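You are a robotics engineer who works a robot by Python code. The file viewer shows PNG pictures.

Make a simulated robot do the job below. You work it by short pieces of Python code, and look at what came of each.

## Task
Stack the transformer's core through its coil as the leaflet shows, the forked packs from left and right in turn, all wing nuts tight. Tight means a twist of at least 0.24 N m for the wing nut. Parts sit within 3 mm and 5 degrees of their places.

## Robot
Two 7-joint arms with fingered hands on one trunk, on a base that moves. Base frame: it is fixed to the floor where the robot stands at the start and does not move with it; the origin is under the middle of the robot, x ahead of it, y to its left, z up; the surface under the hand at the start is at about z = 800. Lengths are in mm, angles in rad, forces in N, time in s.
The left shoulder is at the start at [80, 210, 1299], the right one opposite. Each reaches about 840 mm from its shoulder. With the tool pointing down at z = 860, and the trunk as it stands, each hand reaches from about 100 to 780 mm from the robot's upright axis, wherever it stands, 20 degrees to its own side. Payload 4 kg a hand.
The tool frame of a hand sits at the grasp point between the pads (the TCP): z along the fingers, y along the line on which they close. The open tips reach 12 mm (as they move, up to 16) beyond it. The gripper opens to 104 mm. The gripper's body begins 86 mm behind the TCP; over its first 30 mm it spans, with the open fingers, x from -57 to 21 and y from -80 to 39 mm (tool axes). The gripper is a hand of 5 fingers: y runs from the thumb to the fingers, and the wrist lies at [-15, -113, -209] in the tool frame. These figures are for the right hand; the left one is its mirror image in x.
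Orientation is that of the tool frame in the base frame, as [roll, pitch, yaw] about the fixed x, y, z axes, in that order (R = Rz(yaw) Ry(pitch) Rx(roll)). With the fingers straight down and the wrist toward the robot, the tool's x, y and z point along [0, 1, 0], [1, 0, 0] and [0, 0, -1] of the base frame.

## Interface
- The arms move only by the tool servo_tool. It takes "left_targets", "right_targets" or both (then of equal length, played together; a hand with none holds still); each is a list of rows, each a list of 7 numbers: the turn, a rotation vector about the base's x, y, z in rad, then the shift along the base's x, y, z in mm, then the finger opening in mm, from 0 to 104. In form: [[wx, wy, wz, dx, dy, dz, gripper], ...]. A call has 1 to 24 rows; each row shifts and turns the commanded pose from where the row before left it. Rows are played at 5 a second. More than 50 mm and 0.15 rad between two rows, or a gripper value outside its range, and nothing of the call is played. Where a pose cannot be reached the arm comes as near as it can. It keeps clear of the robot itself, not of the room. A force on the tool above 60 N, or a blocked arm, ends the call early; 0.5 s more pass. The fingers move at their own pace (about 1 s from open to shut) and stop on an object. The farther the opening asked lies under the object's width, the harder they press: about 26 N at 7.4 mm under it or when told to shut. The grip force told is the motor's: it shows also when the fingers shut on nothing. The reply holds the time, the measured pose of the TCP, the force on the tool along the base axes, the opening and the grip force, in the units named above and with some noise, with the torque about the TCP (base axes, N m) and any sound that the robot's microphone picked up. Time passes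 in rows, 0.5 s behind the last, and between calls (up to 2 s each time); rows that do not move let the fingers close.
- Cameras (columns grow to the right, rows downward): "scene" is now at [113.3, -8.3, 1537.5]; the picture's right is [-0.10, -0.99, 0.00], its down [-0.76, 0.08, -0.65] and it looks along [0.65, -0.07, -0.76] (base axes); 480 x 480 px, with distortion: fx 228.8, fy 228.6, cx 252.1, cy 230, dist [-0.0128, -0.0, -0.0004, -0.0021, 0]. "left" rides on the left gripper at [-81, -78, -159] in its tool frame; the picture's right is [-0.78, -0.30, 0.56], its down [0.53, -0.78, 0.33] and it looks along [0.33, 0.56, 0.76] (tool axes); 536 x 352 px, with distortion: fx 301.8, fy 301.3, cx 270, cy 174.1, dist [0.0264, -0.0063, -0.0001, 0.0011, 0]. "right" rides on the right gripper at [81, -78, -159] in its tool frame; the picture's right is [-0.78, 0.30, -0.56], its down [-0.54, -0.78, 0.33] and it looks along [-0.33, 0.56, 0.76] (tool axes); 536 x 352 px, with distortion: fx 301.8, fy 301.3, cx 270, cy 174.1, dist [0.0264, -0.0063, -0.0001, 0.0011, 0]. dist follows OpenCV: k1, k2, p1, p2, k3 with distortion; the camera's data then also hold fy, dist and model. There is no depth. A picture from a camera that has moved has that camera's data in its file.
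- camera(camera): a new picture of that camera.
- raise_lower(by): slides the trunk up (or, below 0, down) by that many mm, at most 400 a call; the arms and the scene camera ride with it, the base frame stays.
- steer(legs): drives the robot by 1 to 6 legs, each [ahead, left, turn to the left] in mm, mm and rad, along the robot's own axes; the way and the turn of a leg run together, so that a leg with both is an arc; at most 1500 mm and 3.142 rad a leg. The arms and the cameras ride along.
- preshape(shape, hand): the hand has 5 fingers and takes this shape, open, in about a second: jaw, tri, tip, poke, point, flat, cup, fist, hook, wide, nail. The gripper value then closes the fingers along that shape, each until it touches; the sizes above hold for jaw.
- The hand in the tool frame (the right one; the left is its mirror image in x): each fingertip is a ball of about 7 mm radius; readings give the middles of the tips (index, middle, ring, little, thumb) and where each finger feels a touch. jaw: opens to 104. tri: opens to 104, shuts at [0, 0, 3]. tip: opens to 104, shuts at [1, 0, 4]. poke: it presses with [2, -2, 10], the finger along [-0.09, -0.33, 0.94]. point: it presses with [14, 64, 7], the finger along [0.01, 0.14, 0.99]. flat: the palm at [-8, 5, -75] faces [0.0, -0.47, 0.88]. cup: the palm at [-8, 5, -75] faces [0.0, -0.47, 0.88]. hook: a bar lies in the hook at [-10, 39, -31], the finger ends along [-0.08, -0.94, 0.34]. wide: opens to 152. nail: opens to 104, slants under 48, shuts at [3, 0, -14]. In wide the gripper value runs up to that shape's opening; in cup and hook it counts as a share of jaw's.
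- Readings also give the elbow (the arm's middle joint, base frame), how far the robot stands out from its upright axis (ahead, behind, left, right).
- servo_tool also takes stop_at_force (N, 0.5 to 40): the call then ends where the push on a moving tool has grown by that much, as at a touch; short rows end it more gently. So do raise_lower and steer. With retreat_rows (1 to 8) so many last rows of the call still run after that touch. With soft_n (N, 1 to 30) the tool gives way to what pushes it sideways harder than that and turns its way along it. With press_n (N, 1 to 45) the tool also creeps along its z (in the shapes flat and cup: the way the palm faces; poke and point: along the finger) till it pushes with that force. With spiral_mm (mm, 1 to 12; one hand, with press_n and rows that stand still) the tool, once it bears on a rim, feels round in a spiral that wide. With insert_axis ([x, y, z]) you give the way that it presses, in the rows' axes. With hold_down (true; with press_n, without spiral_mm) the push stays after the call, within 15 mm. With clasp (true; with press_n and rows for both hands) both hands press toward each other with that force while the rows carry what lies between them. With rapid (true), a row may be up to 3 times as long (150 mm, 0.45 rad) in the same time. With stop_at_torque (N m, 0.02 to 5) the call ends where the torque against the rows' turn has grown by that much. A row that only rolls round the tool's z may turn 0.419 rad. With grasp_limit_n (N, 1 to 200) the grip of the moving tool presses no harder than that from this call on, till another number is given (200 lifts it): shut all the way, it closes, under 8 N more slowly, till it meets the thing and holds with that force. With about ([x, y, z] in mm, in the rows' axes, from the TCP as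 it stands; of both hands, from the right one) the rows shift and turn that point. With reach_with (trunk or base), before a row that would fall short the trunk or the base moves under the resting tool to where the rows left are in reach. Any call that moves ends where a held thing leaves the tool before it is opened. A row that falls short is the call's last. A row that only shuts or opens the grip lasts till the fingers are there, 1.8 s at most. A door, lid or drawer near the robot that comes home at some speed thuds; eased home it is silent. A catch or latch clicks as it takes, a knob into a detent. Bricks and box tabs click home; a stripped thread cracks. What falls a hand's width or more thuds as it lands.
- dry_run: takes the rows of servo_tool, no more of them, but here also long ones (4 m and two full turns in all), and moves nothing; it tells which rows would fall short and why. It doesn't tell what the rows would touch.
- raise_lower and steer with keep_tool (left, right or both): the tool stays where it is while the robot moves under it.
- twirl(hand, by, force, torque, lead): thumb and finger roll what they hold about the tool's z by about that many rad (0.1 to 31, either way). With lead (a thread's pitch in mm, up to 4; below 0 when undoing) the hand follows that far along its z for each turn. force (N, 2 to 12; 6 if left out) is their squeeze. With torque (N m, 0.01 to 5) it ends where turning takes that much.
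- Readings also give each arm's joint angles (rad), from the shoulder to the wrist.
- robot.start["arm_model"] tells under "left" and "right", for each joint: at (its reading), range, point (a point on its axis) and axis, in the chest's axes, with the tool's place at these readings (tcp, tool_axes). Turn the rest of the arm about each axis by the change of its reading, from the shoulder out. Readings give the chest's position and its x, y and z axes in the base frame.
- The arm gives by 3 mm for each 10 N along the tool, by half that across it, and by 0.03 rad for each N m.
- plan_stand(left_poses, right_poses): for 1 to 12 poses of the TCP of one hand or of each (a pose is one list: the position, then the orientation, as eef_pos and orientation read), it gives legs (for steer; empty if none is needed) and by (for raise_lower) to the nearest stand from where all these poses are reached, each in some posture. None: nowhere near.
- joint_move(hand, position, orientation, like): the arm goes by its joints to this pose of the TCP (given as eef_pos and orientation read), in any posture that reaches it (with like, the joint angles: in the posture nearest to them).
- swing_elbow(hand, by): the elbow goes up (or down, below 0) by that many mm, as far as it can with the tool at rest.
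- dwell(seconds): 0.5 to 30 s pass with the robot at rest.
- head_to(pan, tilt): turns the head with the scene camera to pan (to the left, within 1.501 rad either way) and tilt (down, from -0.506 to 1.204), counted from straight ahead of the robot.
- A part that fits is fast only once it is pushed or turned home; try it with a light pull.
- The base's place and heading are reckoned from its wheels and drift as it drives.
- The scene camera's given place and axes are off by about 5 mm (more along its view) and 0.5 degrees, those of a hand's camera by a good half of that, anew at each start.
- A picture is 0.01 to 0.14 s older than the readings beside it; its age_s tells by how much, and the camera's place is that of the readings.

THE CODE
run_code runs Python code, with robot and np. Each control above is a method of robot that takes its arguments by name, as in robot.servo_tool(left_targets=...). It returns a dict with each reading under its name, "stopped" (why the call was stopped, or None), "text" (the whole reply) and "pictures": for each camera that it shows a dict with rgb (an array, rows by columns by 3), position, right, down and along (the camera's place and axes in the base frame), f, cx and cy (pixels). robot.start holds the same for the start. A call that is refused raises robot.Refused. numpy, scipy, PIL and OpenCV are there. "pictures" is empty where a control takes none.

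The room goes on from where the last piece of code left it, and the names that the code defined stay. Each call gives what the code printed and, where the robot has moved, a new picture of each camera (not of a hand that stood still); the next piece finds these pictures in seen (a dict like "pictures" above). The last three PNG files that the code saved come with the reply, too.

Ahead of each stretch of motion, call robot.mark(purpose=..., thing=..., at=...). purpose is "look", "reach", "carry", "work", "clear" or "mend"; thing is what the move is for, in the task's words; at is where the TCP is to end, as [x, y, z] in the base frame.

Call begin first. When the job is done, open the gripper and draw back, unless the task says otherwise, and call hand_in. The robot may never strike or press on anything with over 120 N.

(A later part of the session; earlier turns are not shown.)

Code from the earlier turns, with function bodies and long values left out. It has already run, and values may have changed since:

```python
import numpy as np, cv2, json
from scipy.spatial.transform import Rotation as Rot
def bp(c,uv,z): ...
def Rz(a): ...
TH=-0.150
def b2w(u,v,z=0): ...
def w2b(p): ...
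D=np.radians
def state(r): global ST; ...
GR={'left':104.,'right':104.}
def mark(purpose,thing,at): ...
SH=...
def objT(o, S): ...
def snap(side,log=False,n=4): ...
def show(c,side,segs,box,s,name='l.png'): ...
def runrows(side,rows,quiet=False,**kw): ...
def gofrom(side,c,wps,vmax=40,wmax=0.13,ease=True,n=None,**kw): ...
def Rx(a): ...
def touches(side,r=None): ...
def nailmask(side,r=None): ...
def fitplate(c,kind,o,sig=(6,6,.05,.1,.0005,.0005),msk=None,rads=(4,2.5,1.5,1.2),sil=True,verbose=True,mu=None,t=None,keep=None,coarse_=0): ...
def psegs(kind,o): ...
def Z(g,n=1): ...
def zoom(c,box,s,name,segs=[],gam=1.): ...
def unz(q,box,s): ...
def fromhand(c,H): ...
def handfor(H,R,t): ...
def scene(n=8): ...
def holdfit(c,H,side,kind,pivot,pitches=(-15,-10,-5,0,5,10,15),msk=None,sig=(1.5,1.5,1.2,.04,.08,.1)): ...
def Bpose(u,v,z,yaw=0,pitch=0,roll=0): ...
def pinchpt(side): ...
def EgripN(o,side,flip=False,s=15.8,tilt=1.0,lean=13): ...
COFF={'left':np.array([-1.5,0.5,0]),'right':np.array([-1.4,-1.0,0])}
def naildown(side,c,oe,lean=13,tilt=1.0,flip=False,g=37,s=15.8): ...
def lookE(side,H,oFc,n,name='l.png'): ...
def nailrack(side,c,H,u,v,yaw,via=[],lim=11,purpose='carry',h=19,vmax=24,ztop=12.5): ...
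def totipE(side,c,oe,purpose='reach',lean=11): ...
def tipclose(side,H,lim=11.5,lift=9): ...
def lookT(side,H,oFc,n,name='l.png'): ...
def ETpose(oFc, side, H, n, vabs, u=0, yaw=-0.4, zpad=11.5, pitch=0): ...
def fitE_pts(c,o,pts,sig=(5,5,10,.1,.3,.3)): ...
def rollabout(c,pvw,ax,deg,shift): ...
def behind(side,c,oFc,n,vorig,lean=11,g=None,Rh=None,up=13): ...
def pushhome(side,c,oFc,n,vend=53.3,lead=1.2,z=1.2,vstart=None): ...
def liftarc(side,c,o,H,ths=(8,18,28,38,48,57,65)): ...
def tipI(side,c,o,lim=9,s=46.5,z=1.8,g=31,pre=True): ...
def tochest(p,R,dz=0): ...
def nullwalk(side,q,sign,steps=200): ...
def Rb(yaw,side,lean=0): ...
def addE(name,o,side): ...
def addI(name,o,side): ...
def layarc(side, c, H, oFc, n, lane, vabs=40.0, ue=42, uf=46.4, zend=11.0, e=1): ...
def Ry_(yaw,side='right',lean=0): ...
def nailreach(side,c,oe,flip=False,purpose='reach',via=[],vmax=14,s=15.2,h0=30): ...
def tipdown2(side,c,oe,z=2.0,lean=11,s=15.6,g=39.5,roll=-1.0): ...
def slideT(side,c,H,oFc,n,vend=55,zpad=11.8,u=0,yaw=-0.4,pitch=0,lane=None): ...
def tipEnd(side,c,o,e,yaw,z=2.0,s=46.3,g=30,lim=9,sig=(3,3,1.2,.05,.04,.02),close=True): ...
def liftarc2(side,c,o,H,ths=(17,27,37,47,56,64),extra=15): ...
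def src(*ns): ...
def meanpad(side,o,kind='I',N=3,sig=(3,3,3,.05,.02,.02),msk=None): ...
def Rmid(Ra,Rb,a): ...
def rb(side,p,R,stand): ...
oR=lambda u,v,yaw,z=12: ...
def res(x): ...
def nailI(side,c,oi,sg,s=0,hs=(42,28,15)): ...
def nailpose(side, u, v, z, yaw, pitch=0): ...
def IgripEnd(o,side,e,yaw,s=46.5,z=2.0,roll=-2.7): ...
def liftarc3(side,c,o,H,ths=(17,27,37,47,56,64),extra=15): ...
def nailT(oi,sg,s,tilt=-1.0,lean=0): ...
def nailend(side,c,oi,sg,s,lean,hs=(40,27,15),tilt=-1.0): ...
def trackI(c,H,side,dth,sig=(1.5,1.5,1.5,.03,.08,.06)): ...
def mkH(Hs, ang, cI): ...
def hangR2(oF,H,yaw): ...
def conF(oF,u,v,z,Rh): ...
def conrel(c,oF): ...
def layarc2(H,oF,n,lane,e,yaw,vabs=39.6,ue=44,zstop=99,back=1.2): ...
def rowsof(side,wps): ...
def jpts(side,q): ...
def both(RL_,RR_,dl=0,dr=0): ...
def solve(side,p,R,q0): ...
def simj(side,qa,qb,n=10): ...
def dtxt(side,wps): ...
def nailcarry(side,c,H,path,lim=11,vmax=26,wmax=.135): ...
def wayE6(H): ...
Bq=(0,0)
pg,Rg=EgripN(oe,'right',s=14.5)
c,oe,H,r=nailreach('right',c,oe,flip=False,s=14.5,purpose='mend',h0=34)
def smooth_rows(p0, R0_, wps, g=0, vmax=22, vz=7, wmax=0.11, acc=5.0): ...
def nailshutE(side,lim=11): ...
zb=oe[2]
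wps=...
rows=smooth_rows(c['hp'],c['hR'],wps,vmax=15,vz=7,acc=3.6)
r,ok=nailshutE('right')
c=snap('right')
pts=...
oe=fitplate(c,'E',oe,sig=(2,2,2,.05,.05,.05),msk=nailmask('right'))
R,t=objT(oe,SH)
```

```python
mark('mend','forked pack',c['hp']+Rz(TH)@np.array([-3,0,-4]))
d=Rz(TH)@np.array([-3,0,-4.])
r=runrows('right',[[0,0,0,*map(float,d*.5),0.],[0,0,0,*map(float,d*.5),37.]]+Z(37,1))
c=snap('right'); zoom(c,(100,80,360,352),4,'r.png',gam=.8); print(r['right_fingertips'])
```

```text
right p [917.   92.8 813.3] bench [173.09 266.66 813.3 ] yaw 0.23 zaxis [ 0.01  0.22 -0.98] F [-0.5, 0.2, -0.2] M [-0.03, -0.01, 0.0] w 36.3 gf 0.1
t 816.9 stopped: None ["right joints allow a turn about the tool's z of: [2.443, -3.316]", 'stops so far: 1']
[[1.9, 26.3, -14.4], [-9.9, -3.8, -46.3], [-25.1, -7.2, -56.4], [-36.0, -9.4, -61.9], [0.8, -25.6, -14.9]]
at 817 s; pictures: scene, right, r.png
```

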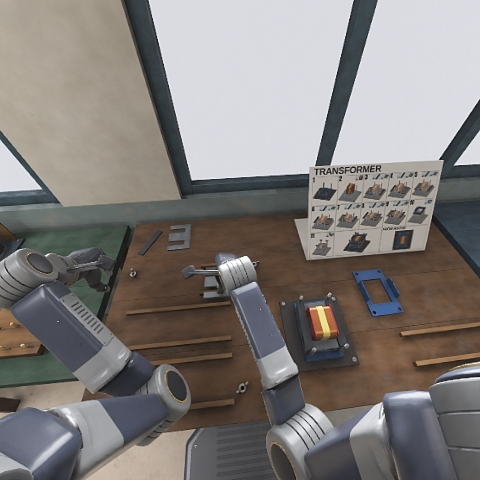

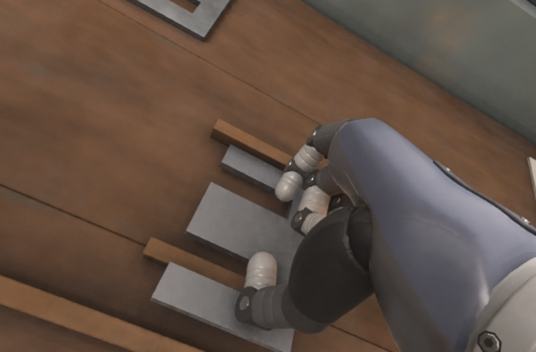

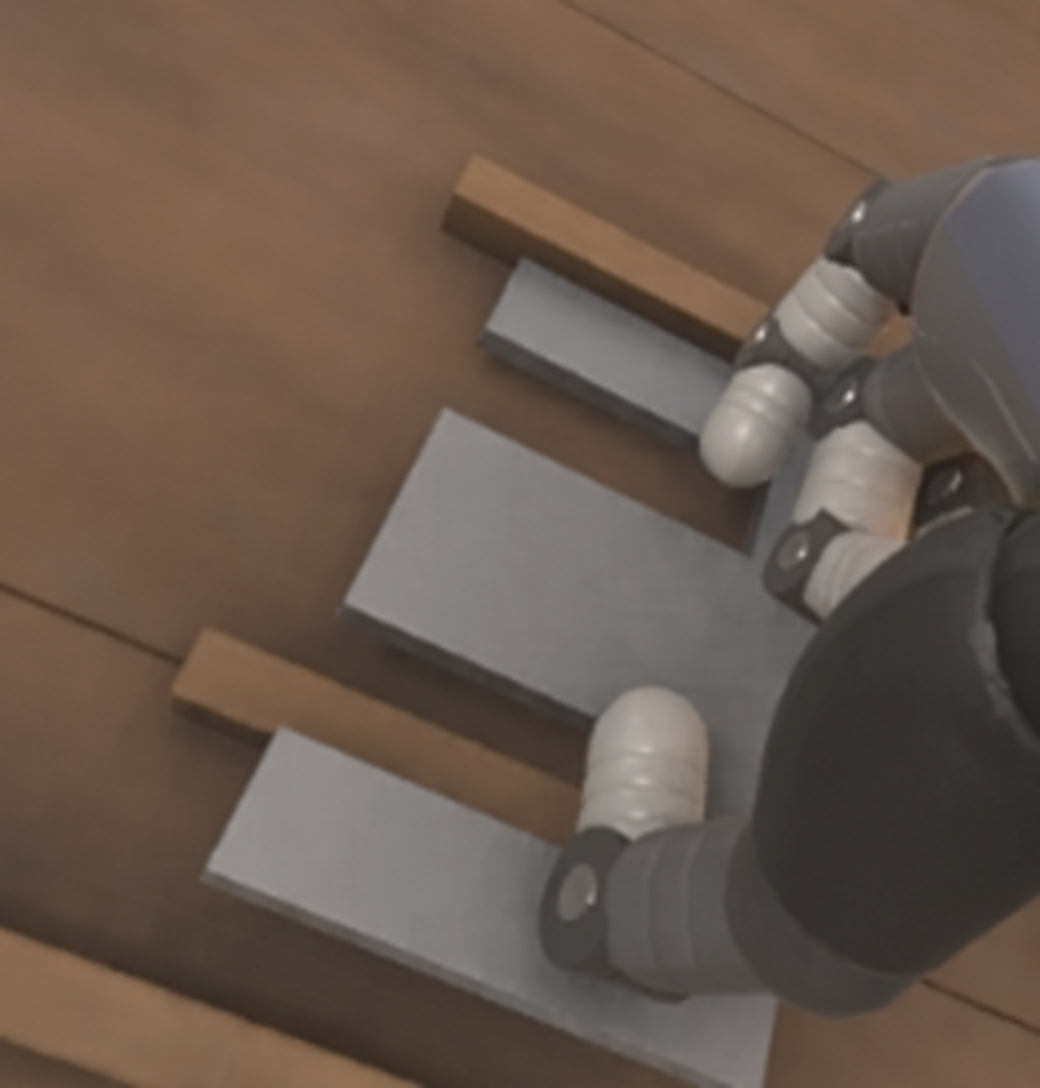

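```python
Bq=(100,80)
pts=[((57.15,57.15,6),unz((206,868),Bq,4)),((57.15,38.1,6),unz((280,727),Bq,4)),((57.15,19.05,6),unz((343,601),Bq,4)),((57.15,-19.05,6),unz((446,408),Bq,4)),((57.15,-38.1,6),unz((484,327),Bq,4)),((57.15,-57.15,6),unz((524,258),Bq,4)),((0,-19.05,6),unz((752,556),Bq,4))]
oe=fitE_pts(c,[166,250,8,D(92),D(9),0],pts,sig=(20,20,10,.3,.3,.3))
oe=fitplate(c,'E',oe,sig=(2,2,2,.05,.05,.05),msk=nailmask('right'))
R,t=objT(oe,SH)
for X in [(57.15,57.15,0),(-19,57.15,0),(57.15,-57.15,0),(-19,-57.15,0),(15,19,0),(15,38,0),(15,-19,0),(15,-38,0),(0,30,0)]: print(X,w2b(R@np.array(X)+t))
for T in np.array(ST['right_fingertips'])[[0,4]]: print(R.T@(c['hp']+c['hR']@(T+COFF['right'])-t))
for q in [(206,628),(172,694),(580,782),(477,156),(453,195)]:
    P_=bp(c,unz(q,Bq,4),812.5); print(w2b(P_),R.T@(P_-t))
show(c,'right',psegs('E',oe),(100,80,360,352),4,'r.png')
```

```text
res [-0.1  0.1  0.1 -0.6  0.1  0.5 -0.3 -0.1  0.5  0.2 -0.4 -0.3  0.1  0.1]
fit E [167.02 250.67   8.32] [89.92  9.53  0.16] n 141 med 0.08 bias -0.05 sd [0.09 0.06 0.19] [0.05 0.14 0.22]
(57.15, 57.15, 0) [110.72 307.92 817.62]
(-19, 57.15, 0) [110.63 231.77 817.84]
(57.15, -57.15, 0) [223.45 307.73 798.7 ]
(-19, -57.15, 0) [223.36 231.58 798.92]
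(15, 19, 0) [148.3  265.7  811.42]
(15, 38, 0) [129.56 265.74 814.57]
(15, -19, 0) [185.77 265.64 805.13]
(15, -38, 0) [204.51 265.61 801.99]
(0, 30, 0) [137.43 250.72 813.29]
[ 12.44 -27.39  23.87]
[11.04 24.02 16.79]
[139.88 322.54 812.5 ] [71.82 27.58 -0.18]
[130.36 322.06 812.5 ] [71.33 36.96 -1.76]
[141.28 265.6  812.5 ] [14.88 26.1  -0.1 ]
[233.84 322.68 812.5 ] [ 72.07 -65.1   15.37]
[223.8  322.92 812.5 ] [ 72.3  -55.19  13.71]
at 817 s; pictures: r.png
```

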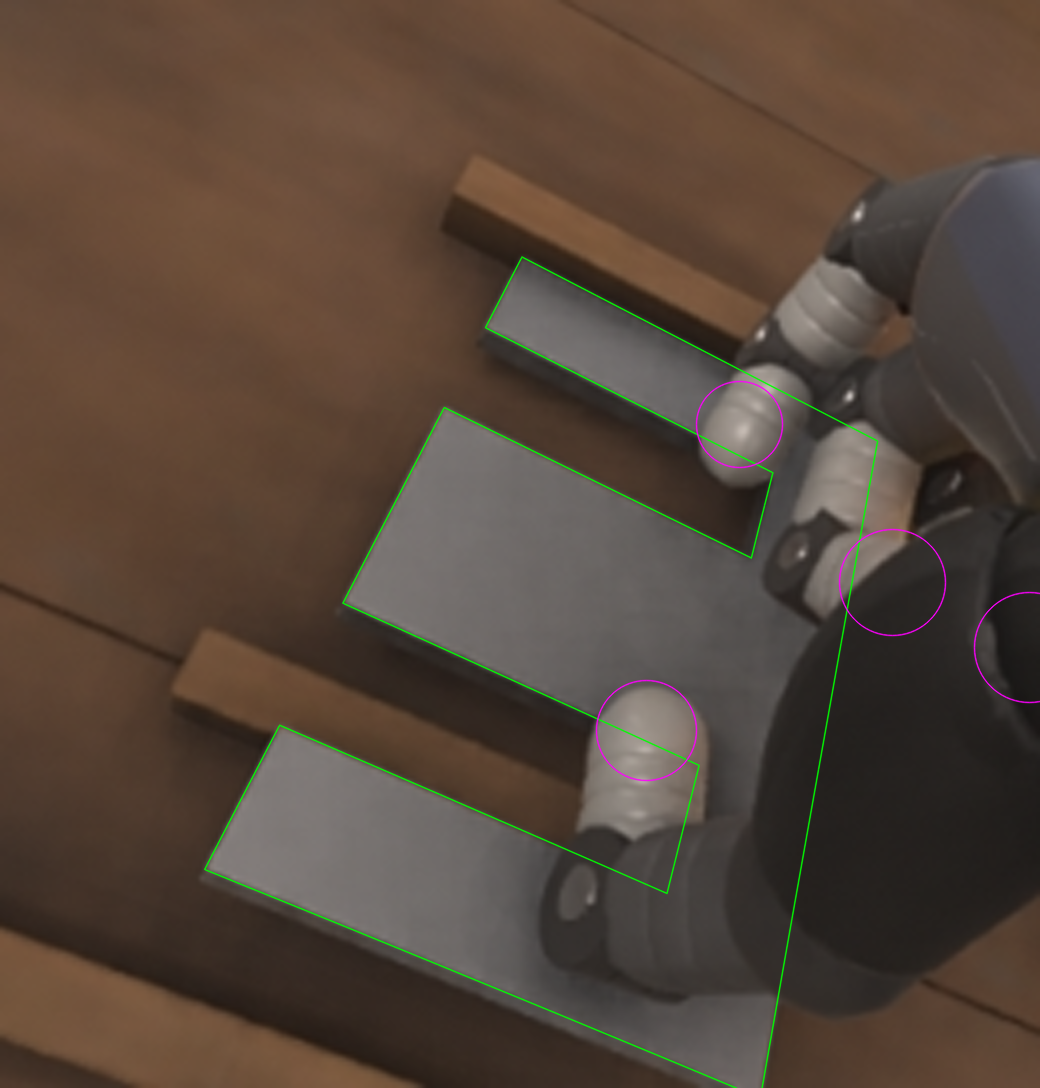

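```python
pg,Rg=EgripN(oe,'right',s=15.6); nE=objT(oe,SH)[0][:,2]
mark('mend','forked pack',pg)
r=gofrom('right',c,[(pg+nE*15,Rg,37)],vmax=5,wmax=.06,quiet=True)
c=snap('right'); oe=fitplate(c,'E',oe,sig=(2,2,1.5,.05,.03,.03),msk=nailmask('right'),coarse_=2)
c,oe,H,r=naildown('right',c,oe,s=15.6)
pz=H[0].T@(pinchpt('right')-H[1])
if abs(pz[1])<2 and 14.8<pz[0]<17.2 and pz[2]<4.6:
    r,ok=nailshutE('right')
    if ok:
        p1,Ra=handfor(H,*Bpose(167.5,251,22,90)); p2,_=handfor(H,*Bpose(182.5,254,21,90)); p3,_=handfor(H,*Bpose(182.5,254,13.2,90))
        r=runrows('right',smooth_rows(c['hp'],c['hR'],[(p1,Ra,0)],vmax=5,vz=5,wmax=.055,acc=2.5))
        c=snap('right',n=2); o,H2=holdfit(c,H,'right','E',pinchpt('right'),pitches=(-10,-5,0,5,10)); R,t=objT(o,SH)
        low=min((R@np.array(X)+t)[2] for X in [(57.15,57.15,0),(-19,57.15,0),(57.15,-57.15,0),(-19,-57.15,0)]); print('lowest',low)
        if not r['stopped'] and low>814.5:
            r=runrows('right',smooth_rows(c['hp'],c['hR'],[(p2,Ra,0),(p3,Ra,0)],vmax=7,vz=4,acc=3.5))
            if not r['stopped']: r=runrows('right',Z(37,1),quiet=True); print(r['right_ft_force'],r.get('right_touch'))
c=snap('right'); oe=fitplate(c,'E',fromhand(c,H),sig=(2,2,1.5,.05,.03,.03),msk=nailmask('right'),coarse_=4)
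show(c,'right',psegs('E',oe),(0,0,400,352),3,'r.png')
```

```text
fit E [167.01 250.04   8.84] [89.92  9.9  -0.23] n 125 med 0.1 bias -0.03 sd [0.09 0.07 0.29] [0.06 0.23 0.34]
fit E [165.87 250.74   8.96] [90.06  9.35  0.04] n 125 med 0.12 bias 0.01 sd [0.09 0.07 0.24] [0.06 0.2  0.35]
down: pinch in E [15.21  0.03  3.21] [-0.4, -1.8, 5.0] [1.9, 25.4, -14.1] [0.8, -25.6, -14.9]
  touch in E [ 16.35 -37.55   6.79]
  touch in E [14.57 37.78  6.14]
 shut 33.9 11.0 [2.4, 0.0, 2.7] [[-2.1, 19.2, -8.9], None, None, None, [-1.8, -20.4, -8.1]] None
right p [913.1  98.6 817.2] bench [168.37 271.81 817.2 ] yaw -0.14 zaxis [ 0.01  0.23 -0.97] F [0.8, -0.4, -2.9] M [-0.02, 0.0, -0.01] w 32.5 gf 10.8
t 822.3 stopped: None ['right_touch: [[-2.4, 19.0, -8.1], -, -, -, [-2.2, -18.7, -7.1]]', "right joints allow a turn about the tool's z of: [2.618, -3.316]", 'stops so far: 1']
held: score 108.5 o [166.2  250.14  23.86] [89.6   0.26 20.46] pivot in part [14.62  0.16  5.96]
lowest 803.6250712900617
fit E [165.67 249.05  19.24] [89.64 -3.01  0.58] n 69 med 0.1 bias -0.14 sd [0.22 0.17 0.6 ] [0.08 0.72 0.78]
at 822 s; pictures: scene, right, r.png
```

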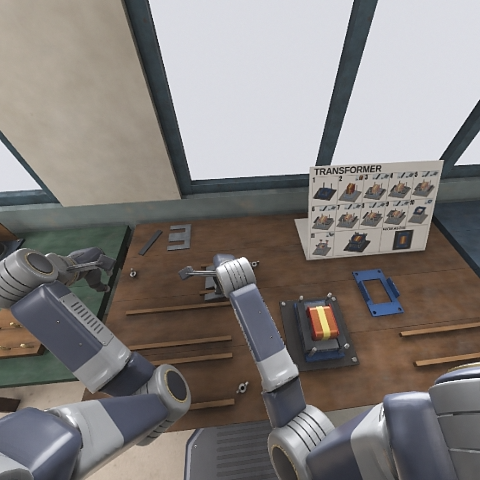

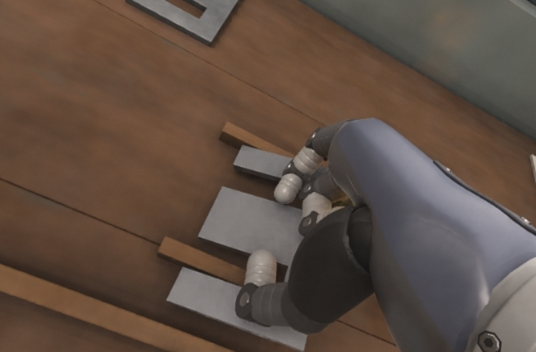

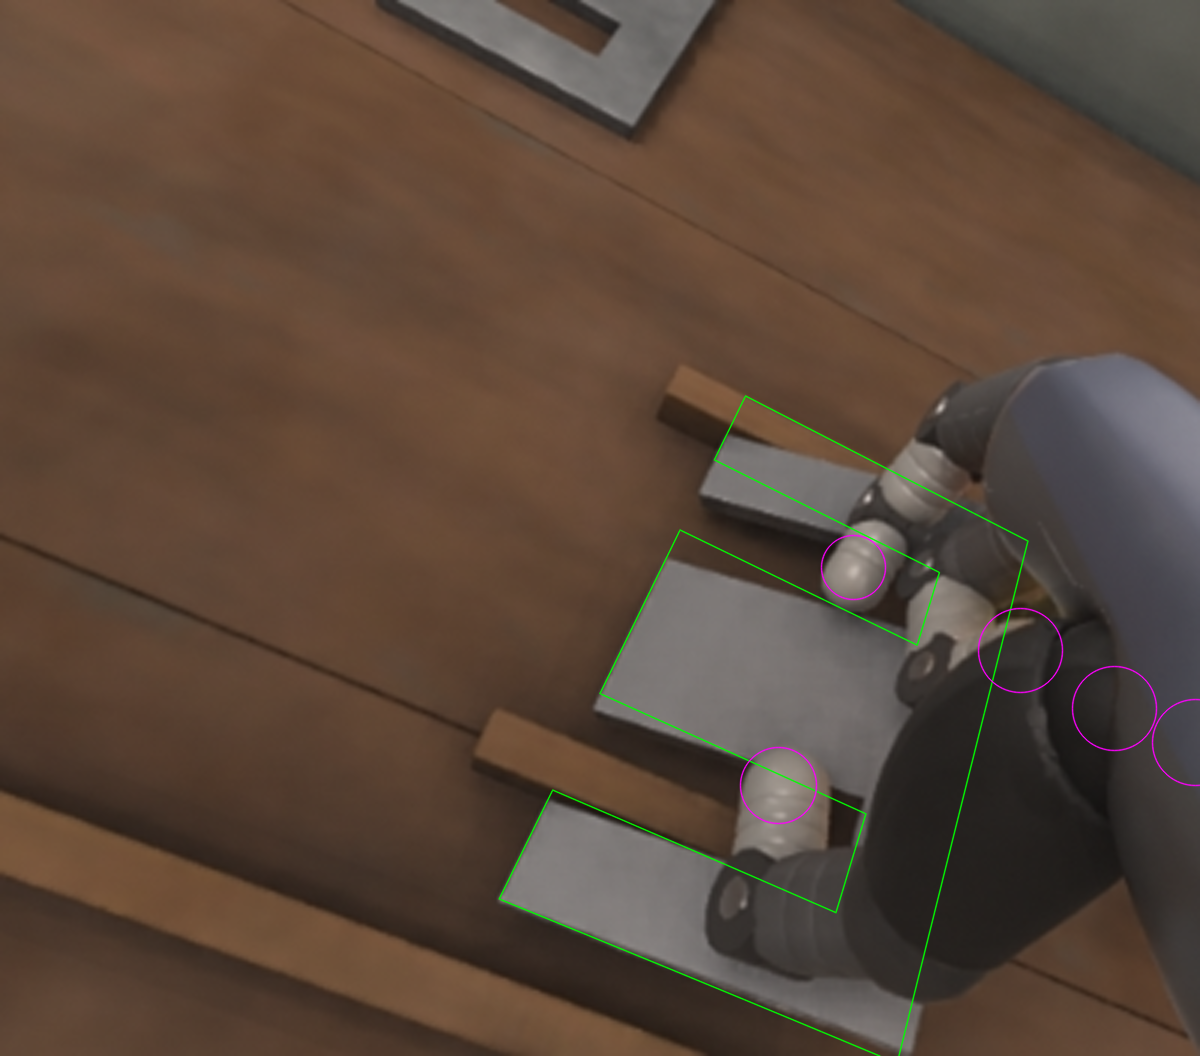

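```python
Rh=c['hR']; pw=c['hp']+Rh@pinchpt('right'); print(w2b(pw))
p1=c['hp']+[0,0,15]; p2=p1+Rz(TH)@np.array([16.3,3,0]); p3=p2.copy(); p3[2]=c['hp'][2]+(812.6+5.0-pw[2])
rows=smooth_rows(c['hp'],Rh,[(p1,Rh,0),(p2,Rh,0),(p3,Rh,0)],vmax=7,vz=6,acc=3.2); print(np.round(rows,1)[:,3:6].tolist())
r=runrows('right',rows)
if not r['stopped']: r=runrows('right',Z(37,1),quiet=True); print(r['right_ft_force'],r.get('right_touch'))
c=snap('right'); oe=fitplate(c,'E',np.array([182.5,253.5,12.5,D(89.6),0,0]),sig=(3,3,1.5,.05,.03,.03),msk=nailmask('right'),coarse_=5)
show(c,'right',psegs('E',oe),(0,0,400,352),3,'r.png')
```

```text
[166.17 265.92 824.34]
[[0.0, 0.0, 2.8], [0.0, 0.0, 5.7], [1.2, 0.0, 4.7], [4.5, 0.1, 1.8], [6.6, 0.2, 0.0], [3.8, 0.1, -2.4], [0.5, 0.0, -5.2], [0.0, 0.0, -5.7], [0.0, 0.0, -5.7], [0.0, 0.0, -2.8]]
right p [923.   97.8 833.2] bench [178.28 272.5  833.2 ] yaw -0.01 zaxis [ 0.01  0.23 -0.97] F [0.0, -0.1, -0.1] M [0.0, 0.03, 0.02] w 12.2 gf 0.1
t 823.9 stopped: stopped in row 6 (right hand): the held thing left the tool; the commanded pose is now the measured one ["right joints allow a turn about the tool's z of: [2.443, -3.316]", 'stops so far: 1', 'stopped in row 6 (right hand): the held thing left the tool; the commanded pose is now the measured one']
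fit E [187.19 249.39  14.86] [90.78 -3.57 -2.01] n 32 med 0.06 bias -0.01 sd [0.28 0.29 0.8 ] [0.22 0.67 1.51]
at 824 s; pictures: scene, right, r.png
```

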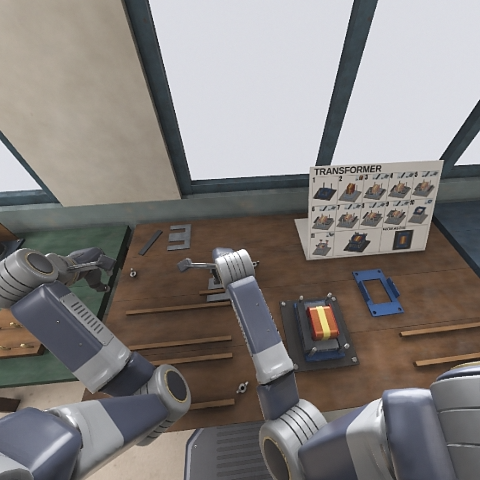

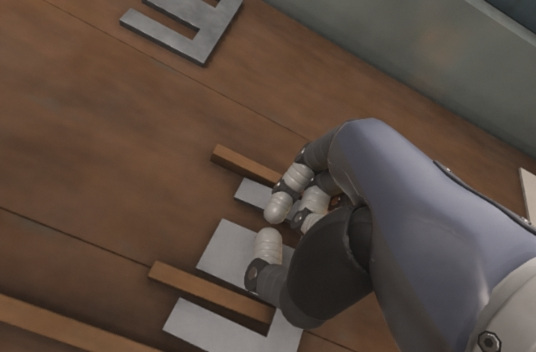

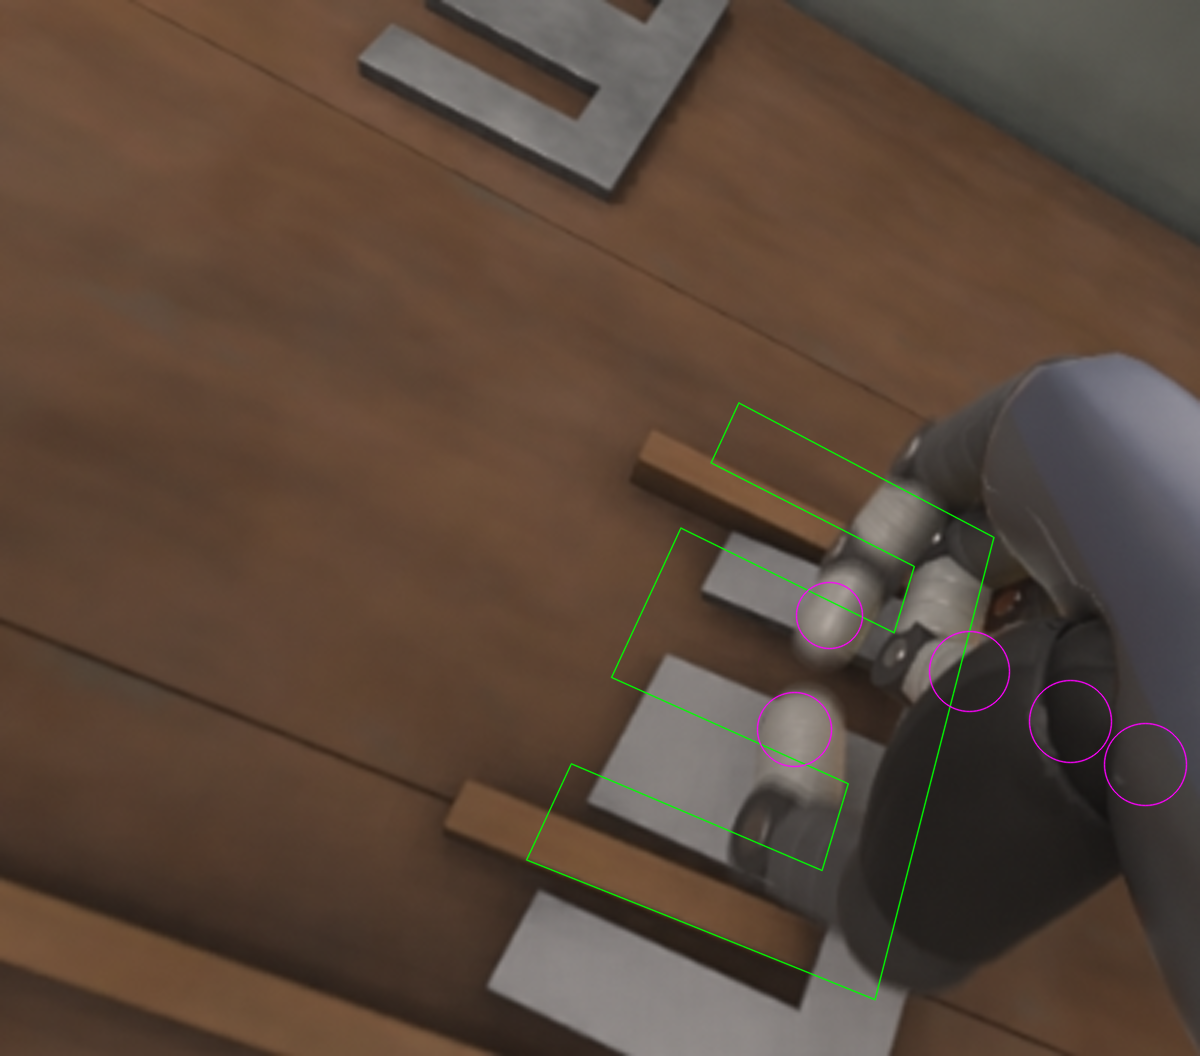

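```python
c=snap('right'); Bq=(0,0)
pts=[((57.15,57.15,6),unz((487,985),Bq,3)),((57.15,38.1,6),unz((540,891),Bq,3)),((57.15,19.05,6),unz((588,799),Bq,3)),((57.15,-19.05,6),unz((667,654),Bq,3)),((57.15,-38.1,6),unz((703,586),Bq,3)),((57.15,-57.15,6),unz((731,534),Bq,3)),((0,38.1,6),unz((800,1008),Bq,3))]
oe=fitE_pts(c,[163,231,-1,D(90),0,0],pts,sig=(20,20,10,.3,.3,.3))
oe=fitplate(c,'E',oe,sig=(2,2,2,.05,.05,.05),msk=nailmask('right'))
show(c,'right',psegs('E',oe),(100,80,360,352),4,'r.png'); print(ST['right_fingertips'],ST['right_gripper_width'])
cs=scene(); zoom(cs,(190,235,290,315),10,'s.png',gam=.8)
cl=snap('left'); zoom(cl,(236,0,536,352),3,'l.png')
```

```text
res [ 0.1  0.4  0.2 -1.1 -0.1  0.5  0.1 -0.4 -0.6  1.2  0.4 -0.7  0.   0.2]
fit E [160.87 240.81  11.73] [85.95 -0.13 14.46] n 111 med 0.06 bias -0.09 sd [0.06 0.11 0.46] [0.06 0.21 0.65]
[[2.7, 11.4, -13.4], [-8.8, -3.5, -47.4], [-25.2, -6.2, -55.8], [-37.0, -9.3, -62.1], [2.7, -14.9, -14.9]] 12.2
at 824 s; pictures: r.png, s.png, l.png
```

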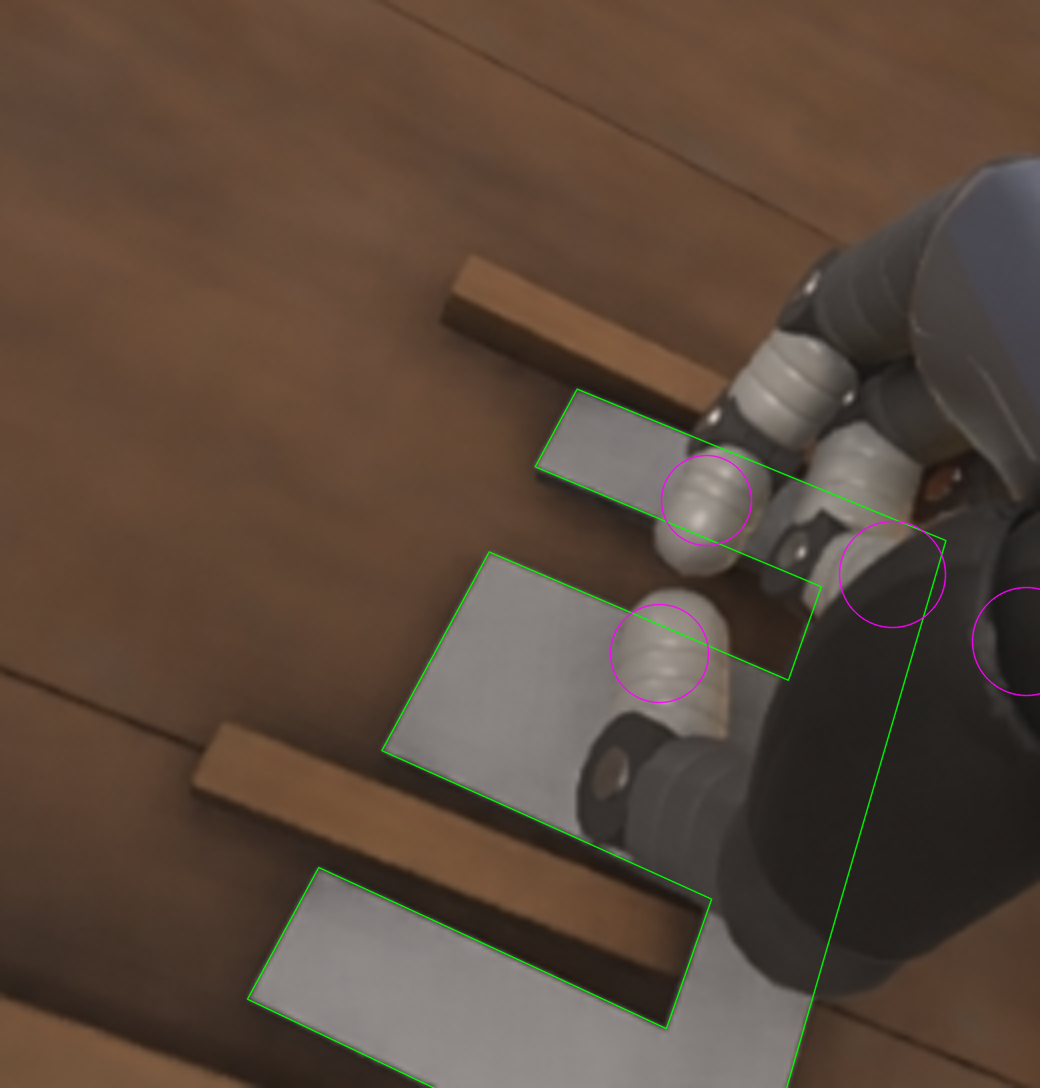

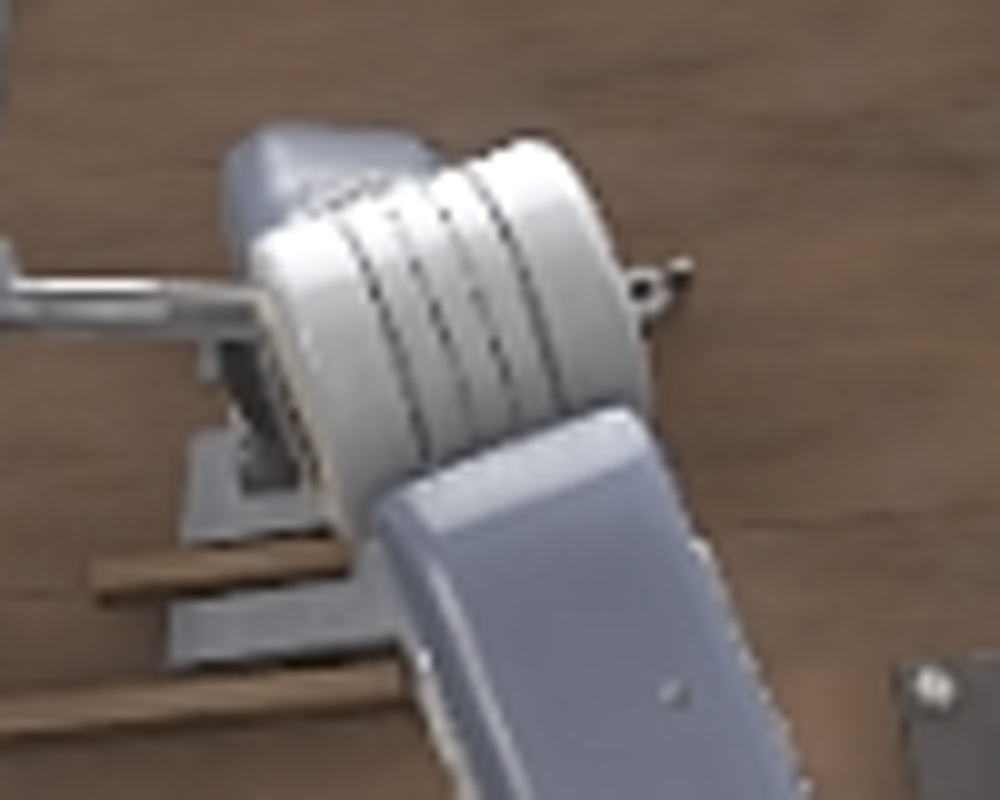

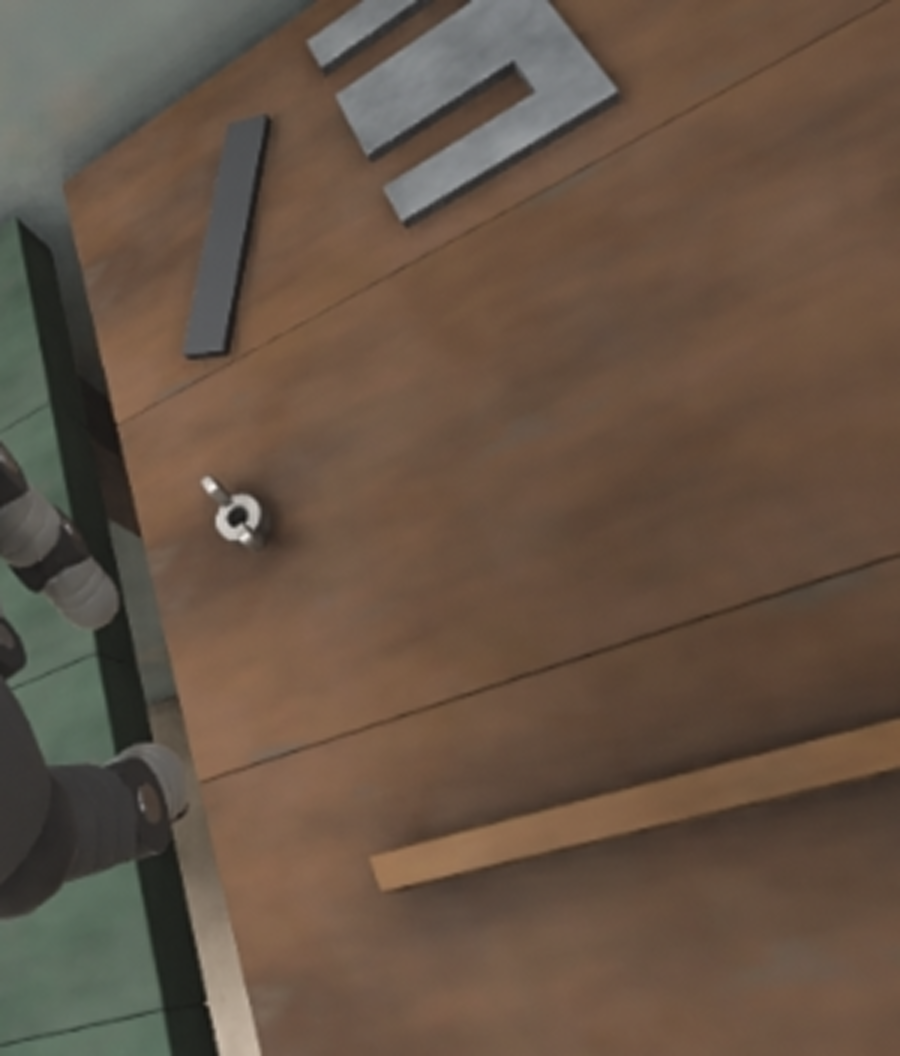

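```python
Rp=Ry_(0,'right',0)@Rx(D(7))
def bl(u,v,z): return b2w(u,v,z)-Rp@np.array([0.8,-1.0,-14.2])   # middle between the two balls
print(Rz(-TH)@Rp[:,1])
mark('mend','forked pack',bl(175,263,806.8))
r=gofrom('right',c,[(bl(176,305,835),Rp,0),(bl(175,310,820),Rp,0),(bl(175,310,808),Rp,0)],vmax=13,quiet=True)
c=snap('right'); oe=fitplate(c,'E',oe,sig=(2,2,2,.05,.03,.03),msk=nailmask('right'),coarse_=2); R,t=objT(oe,SH)
Tb=np.array(r['right_fingertips'])[[0,4]]; print([w2b(c['hp']+c['hR']@(T+COFF['right'])) for T in Tb],w2b(R@np.array([57.15,0,0])+t),r['right_ft_force'],r.get('right_touch'))
show(c,'right',psegs('E',oe),(160,100,420,352),4,'r.png')
```

```text
[ 0.99  0.   -0.12]
fit E [160.13 239.93  11.87] [85.76  0.71 15.22] n 43 med 0.05 bias -0.08 sd [0.23 0.71 0.43] [0.22 0.97 0.73]
[array([176.9 , 311.19, 807.7 ]), array([168.81, 308.11, 810.89])] [164.12 294.93 796.87] [-0.9, -0.3, 0.6] None
at 826 s; pictures: scene, right, r.png
```

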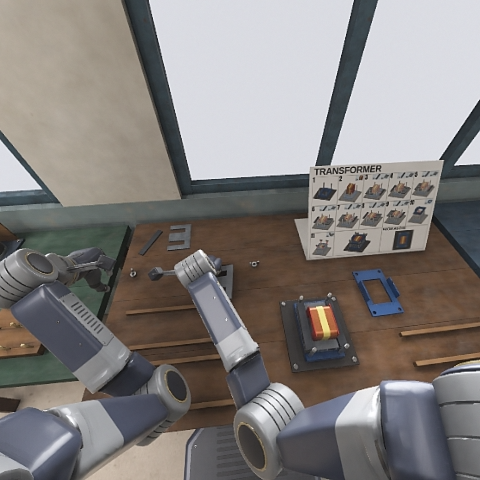

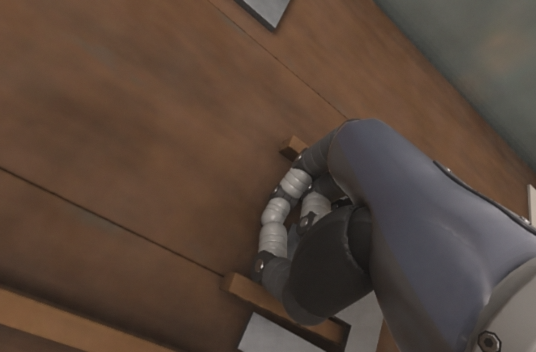

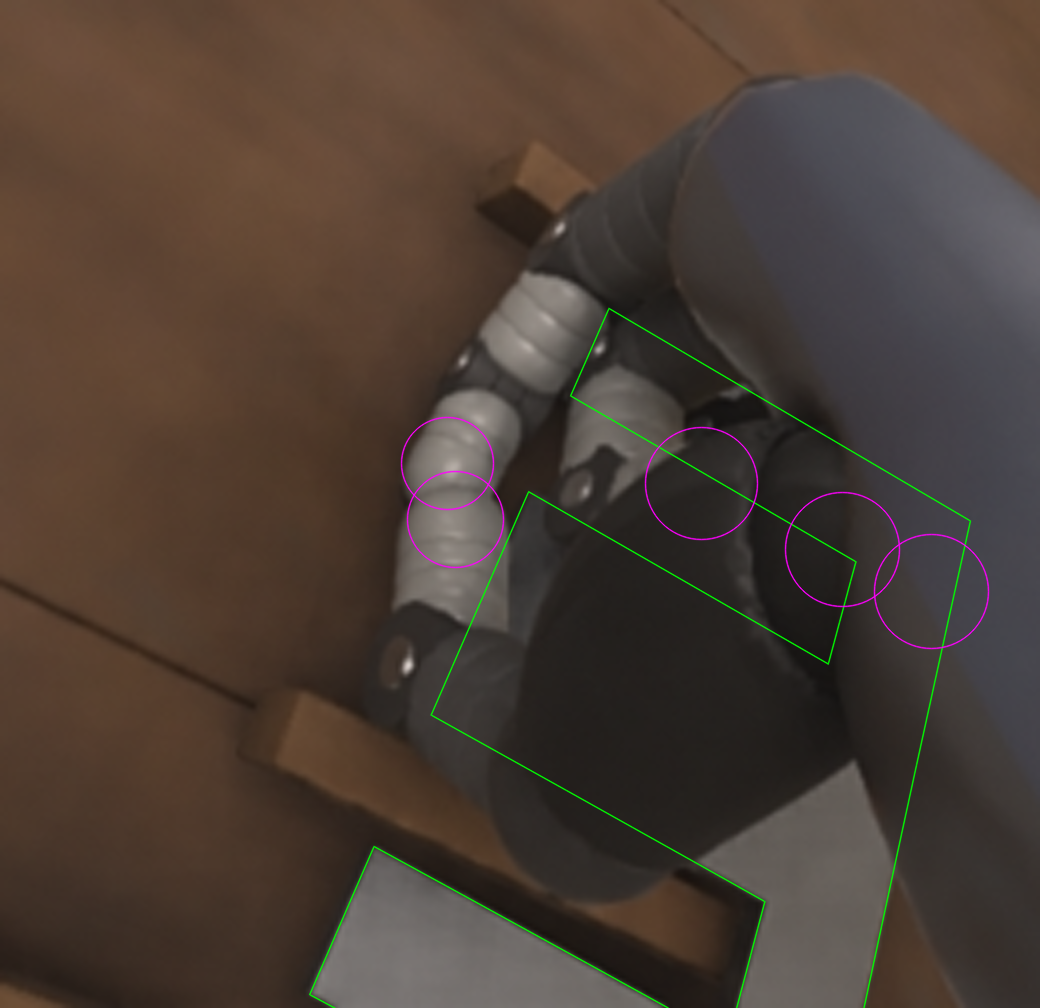

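```python
p0=c['hp']
r=gofrom('right',c,[(p0+Rz(TH)@np.array([0,-4,-2.2]),c['hR'],0),(p0+Rz(TH)@np.array([-1,-47,-2.2]),c['hR'],0)],vmax=5,stop_at_force=8); touches('right',r)
c=snap('right'); zoom(c,(160,100,420,352),4,'r.png',gam=.8)
```

```text
right p [917.8  90.  794.3] bench [174.3  264.01 794.3 ] yaw -0.05 zaxis [-0.12  0.02 -0.99] F [2.7, 1.9, 1.9] M [0.01, 0.07, -0.01] w 0.0 gf 10.8
t 828.5 stopped: None ['right_touch: [-, -, -, -, [-0.5, -35.0, -15.7]]', "right joints allow a turn about the tool's z of: [1.571, -2.443]", 'stops so far: 1']
  touch 4 [-0.5, -35.0, -15.7] bench [141.43 263.54 814.06]
at 829 s; pictures: scene, right, r.png
```

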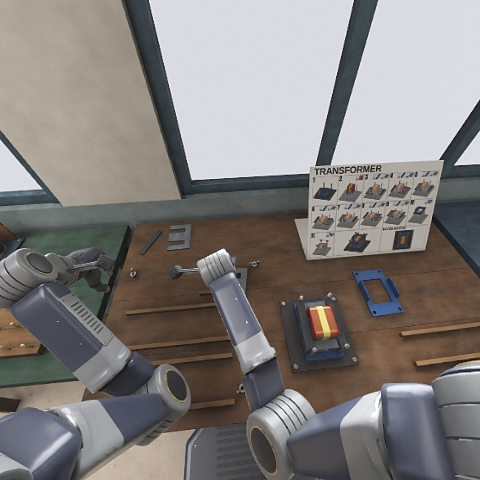

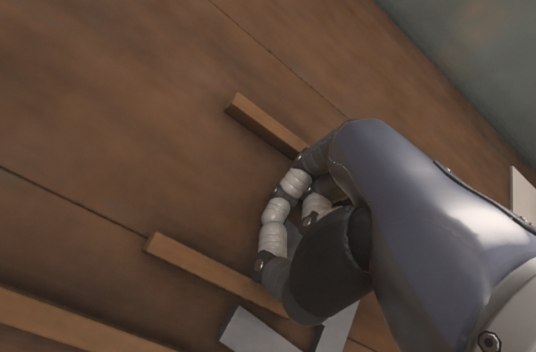

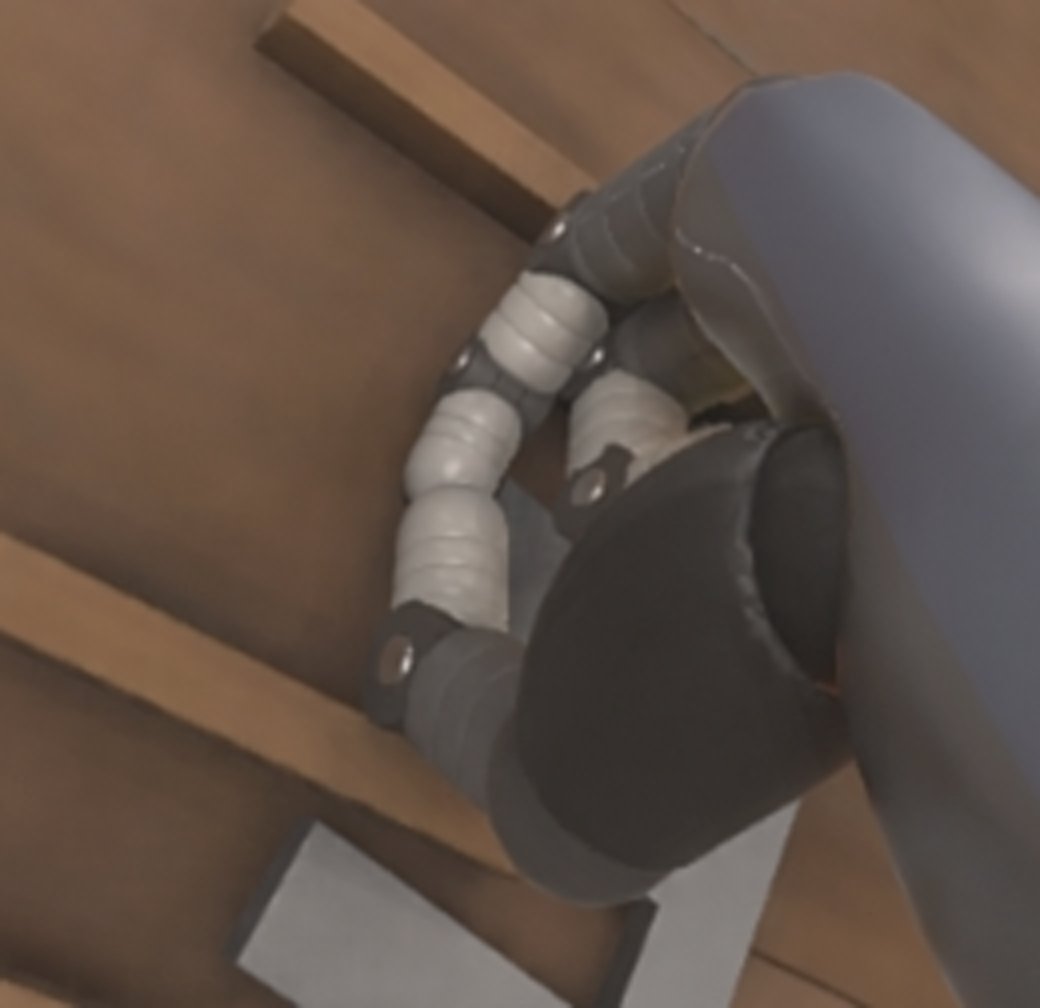

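```python
oe0=np.array([158,202,-1.7,D(83),0,0]); pg,Rg=EgripN(oe0,'right',s=16.4)
mark('mend','forked pack',pg)
r=gofrom('right',c,[(c['hp']+Rz(TH)@np.array([2,2,20]),c['hR'],0),(pg+[0,0,34],Rg,37)],vmax=14,quiet=True)
c=snap('right'); zoom(c,(100,80,360,352),4,'r.png',gam=.8,segs=psegs('E',oe0))
```

```text
at 831 s; pictures: scene, right, r.png
```

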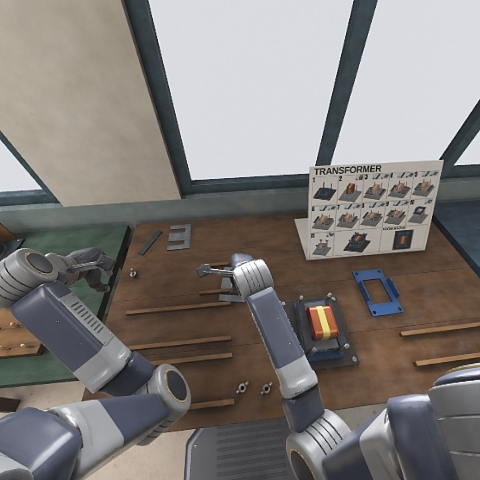

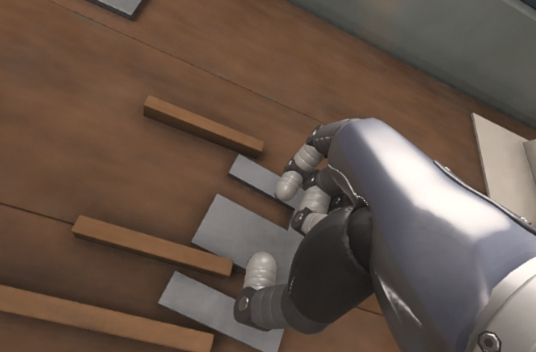

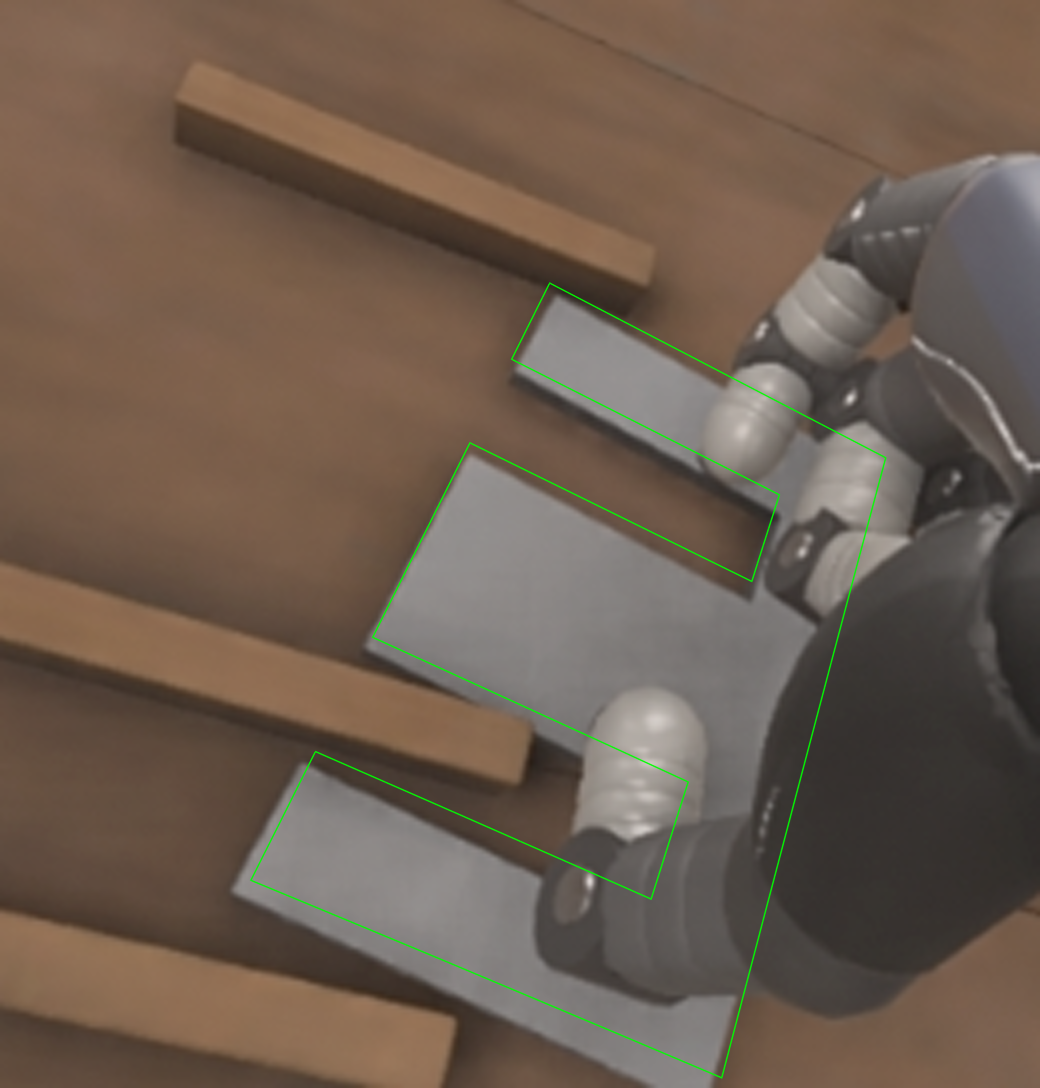

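```python
oe=fitplate(c,'E',np.array([155,202,-1.7,D(82),0,0]),sig=(3,3,1.5,.05,.005,.005),msk=nailmask('right'),coarse_=5)
pg,Rg=EgripN(oe,'right',s=16.1)
r=gofrom('right',c,[(pg+[0,0,18],Rg,37)],vmax=10,quiet=True)
c=snap('right'); oe=fitplate(c,'E',oe,sig=(3,3,1.2,.05,.01,.01),msk=nailmask('right'),coarse_=3)
c,oe,H,r=naildown('right',c,oe,s=16.1)
show(c,'right',psegs('E',oe),(0,0,400,352),3,'r.png')
```

```text
fit E [153.74 202.49  -0.86] [81.11  0.06 -0.16] n 135 med 0.06 bias -0.02 sd [0.07 0.07 0.21] [0.05 0.17 0.21]
fit E [155.18 201.26  -2.02] [81.06  0.18 -0.02] n 133 med 0.08 bias -0.07 sd [0.08 0.07 0.23] [0.05 0.19 0.26]
fit E [154.71 201.96  -1.6 ] [81.05  0.05 -0.22] n 112 med 0.08 bias -0.04 sd [0.08 0.08 0.24] [0.06 0.2  0.33]
down: pinch in E [17.24 -0.5   3.72] [0.4, -0.5, 5.9] [1.1, 25.3, -14.2] [2.3, -25.9, -14.7]
  touch in E [ 18.4  -38.04   6.64]
  touch in E [18.95 37.86  7.02]
at 835 s; pictures: scene, right, r.png
```

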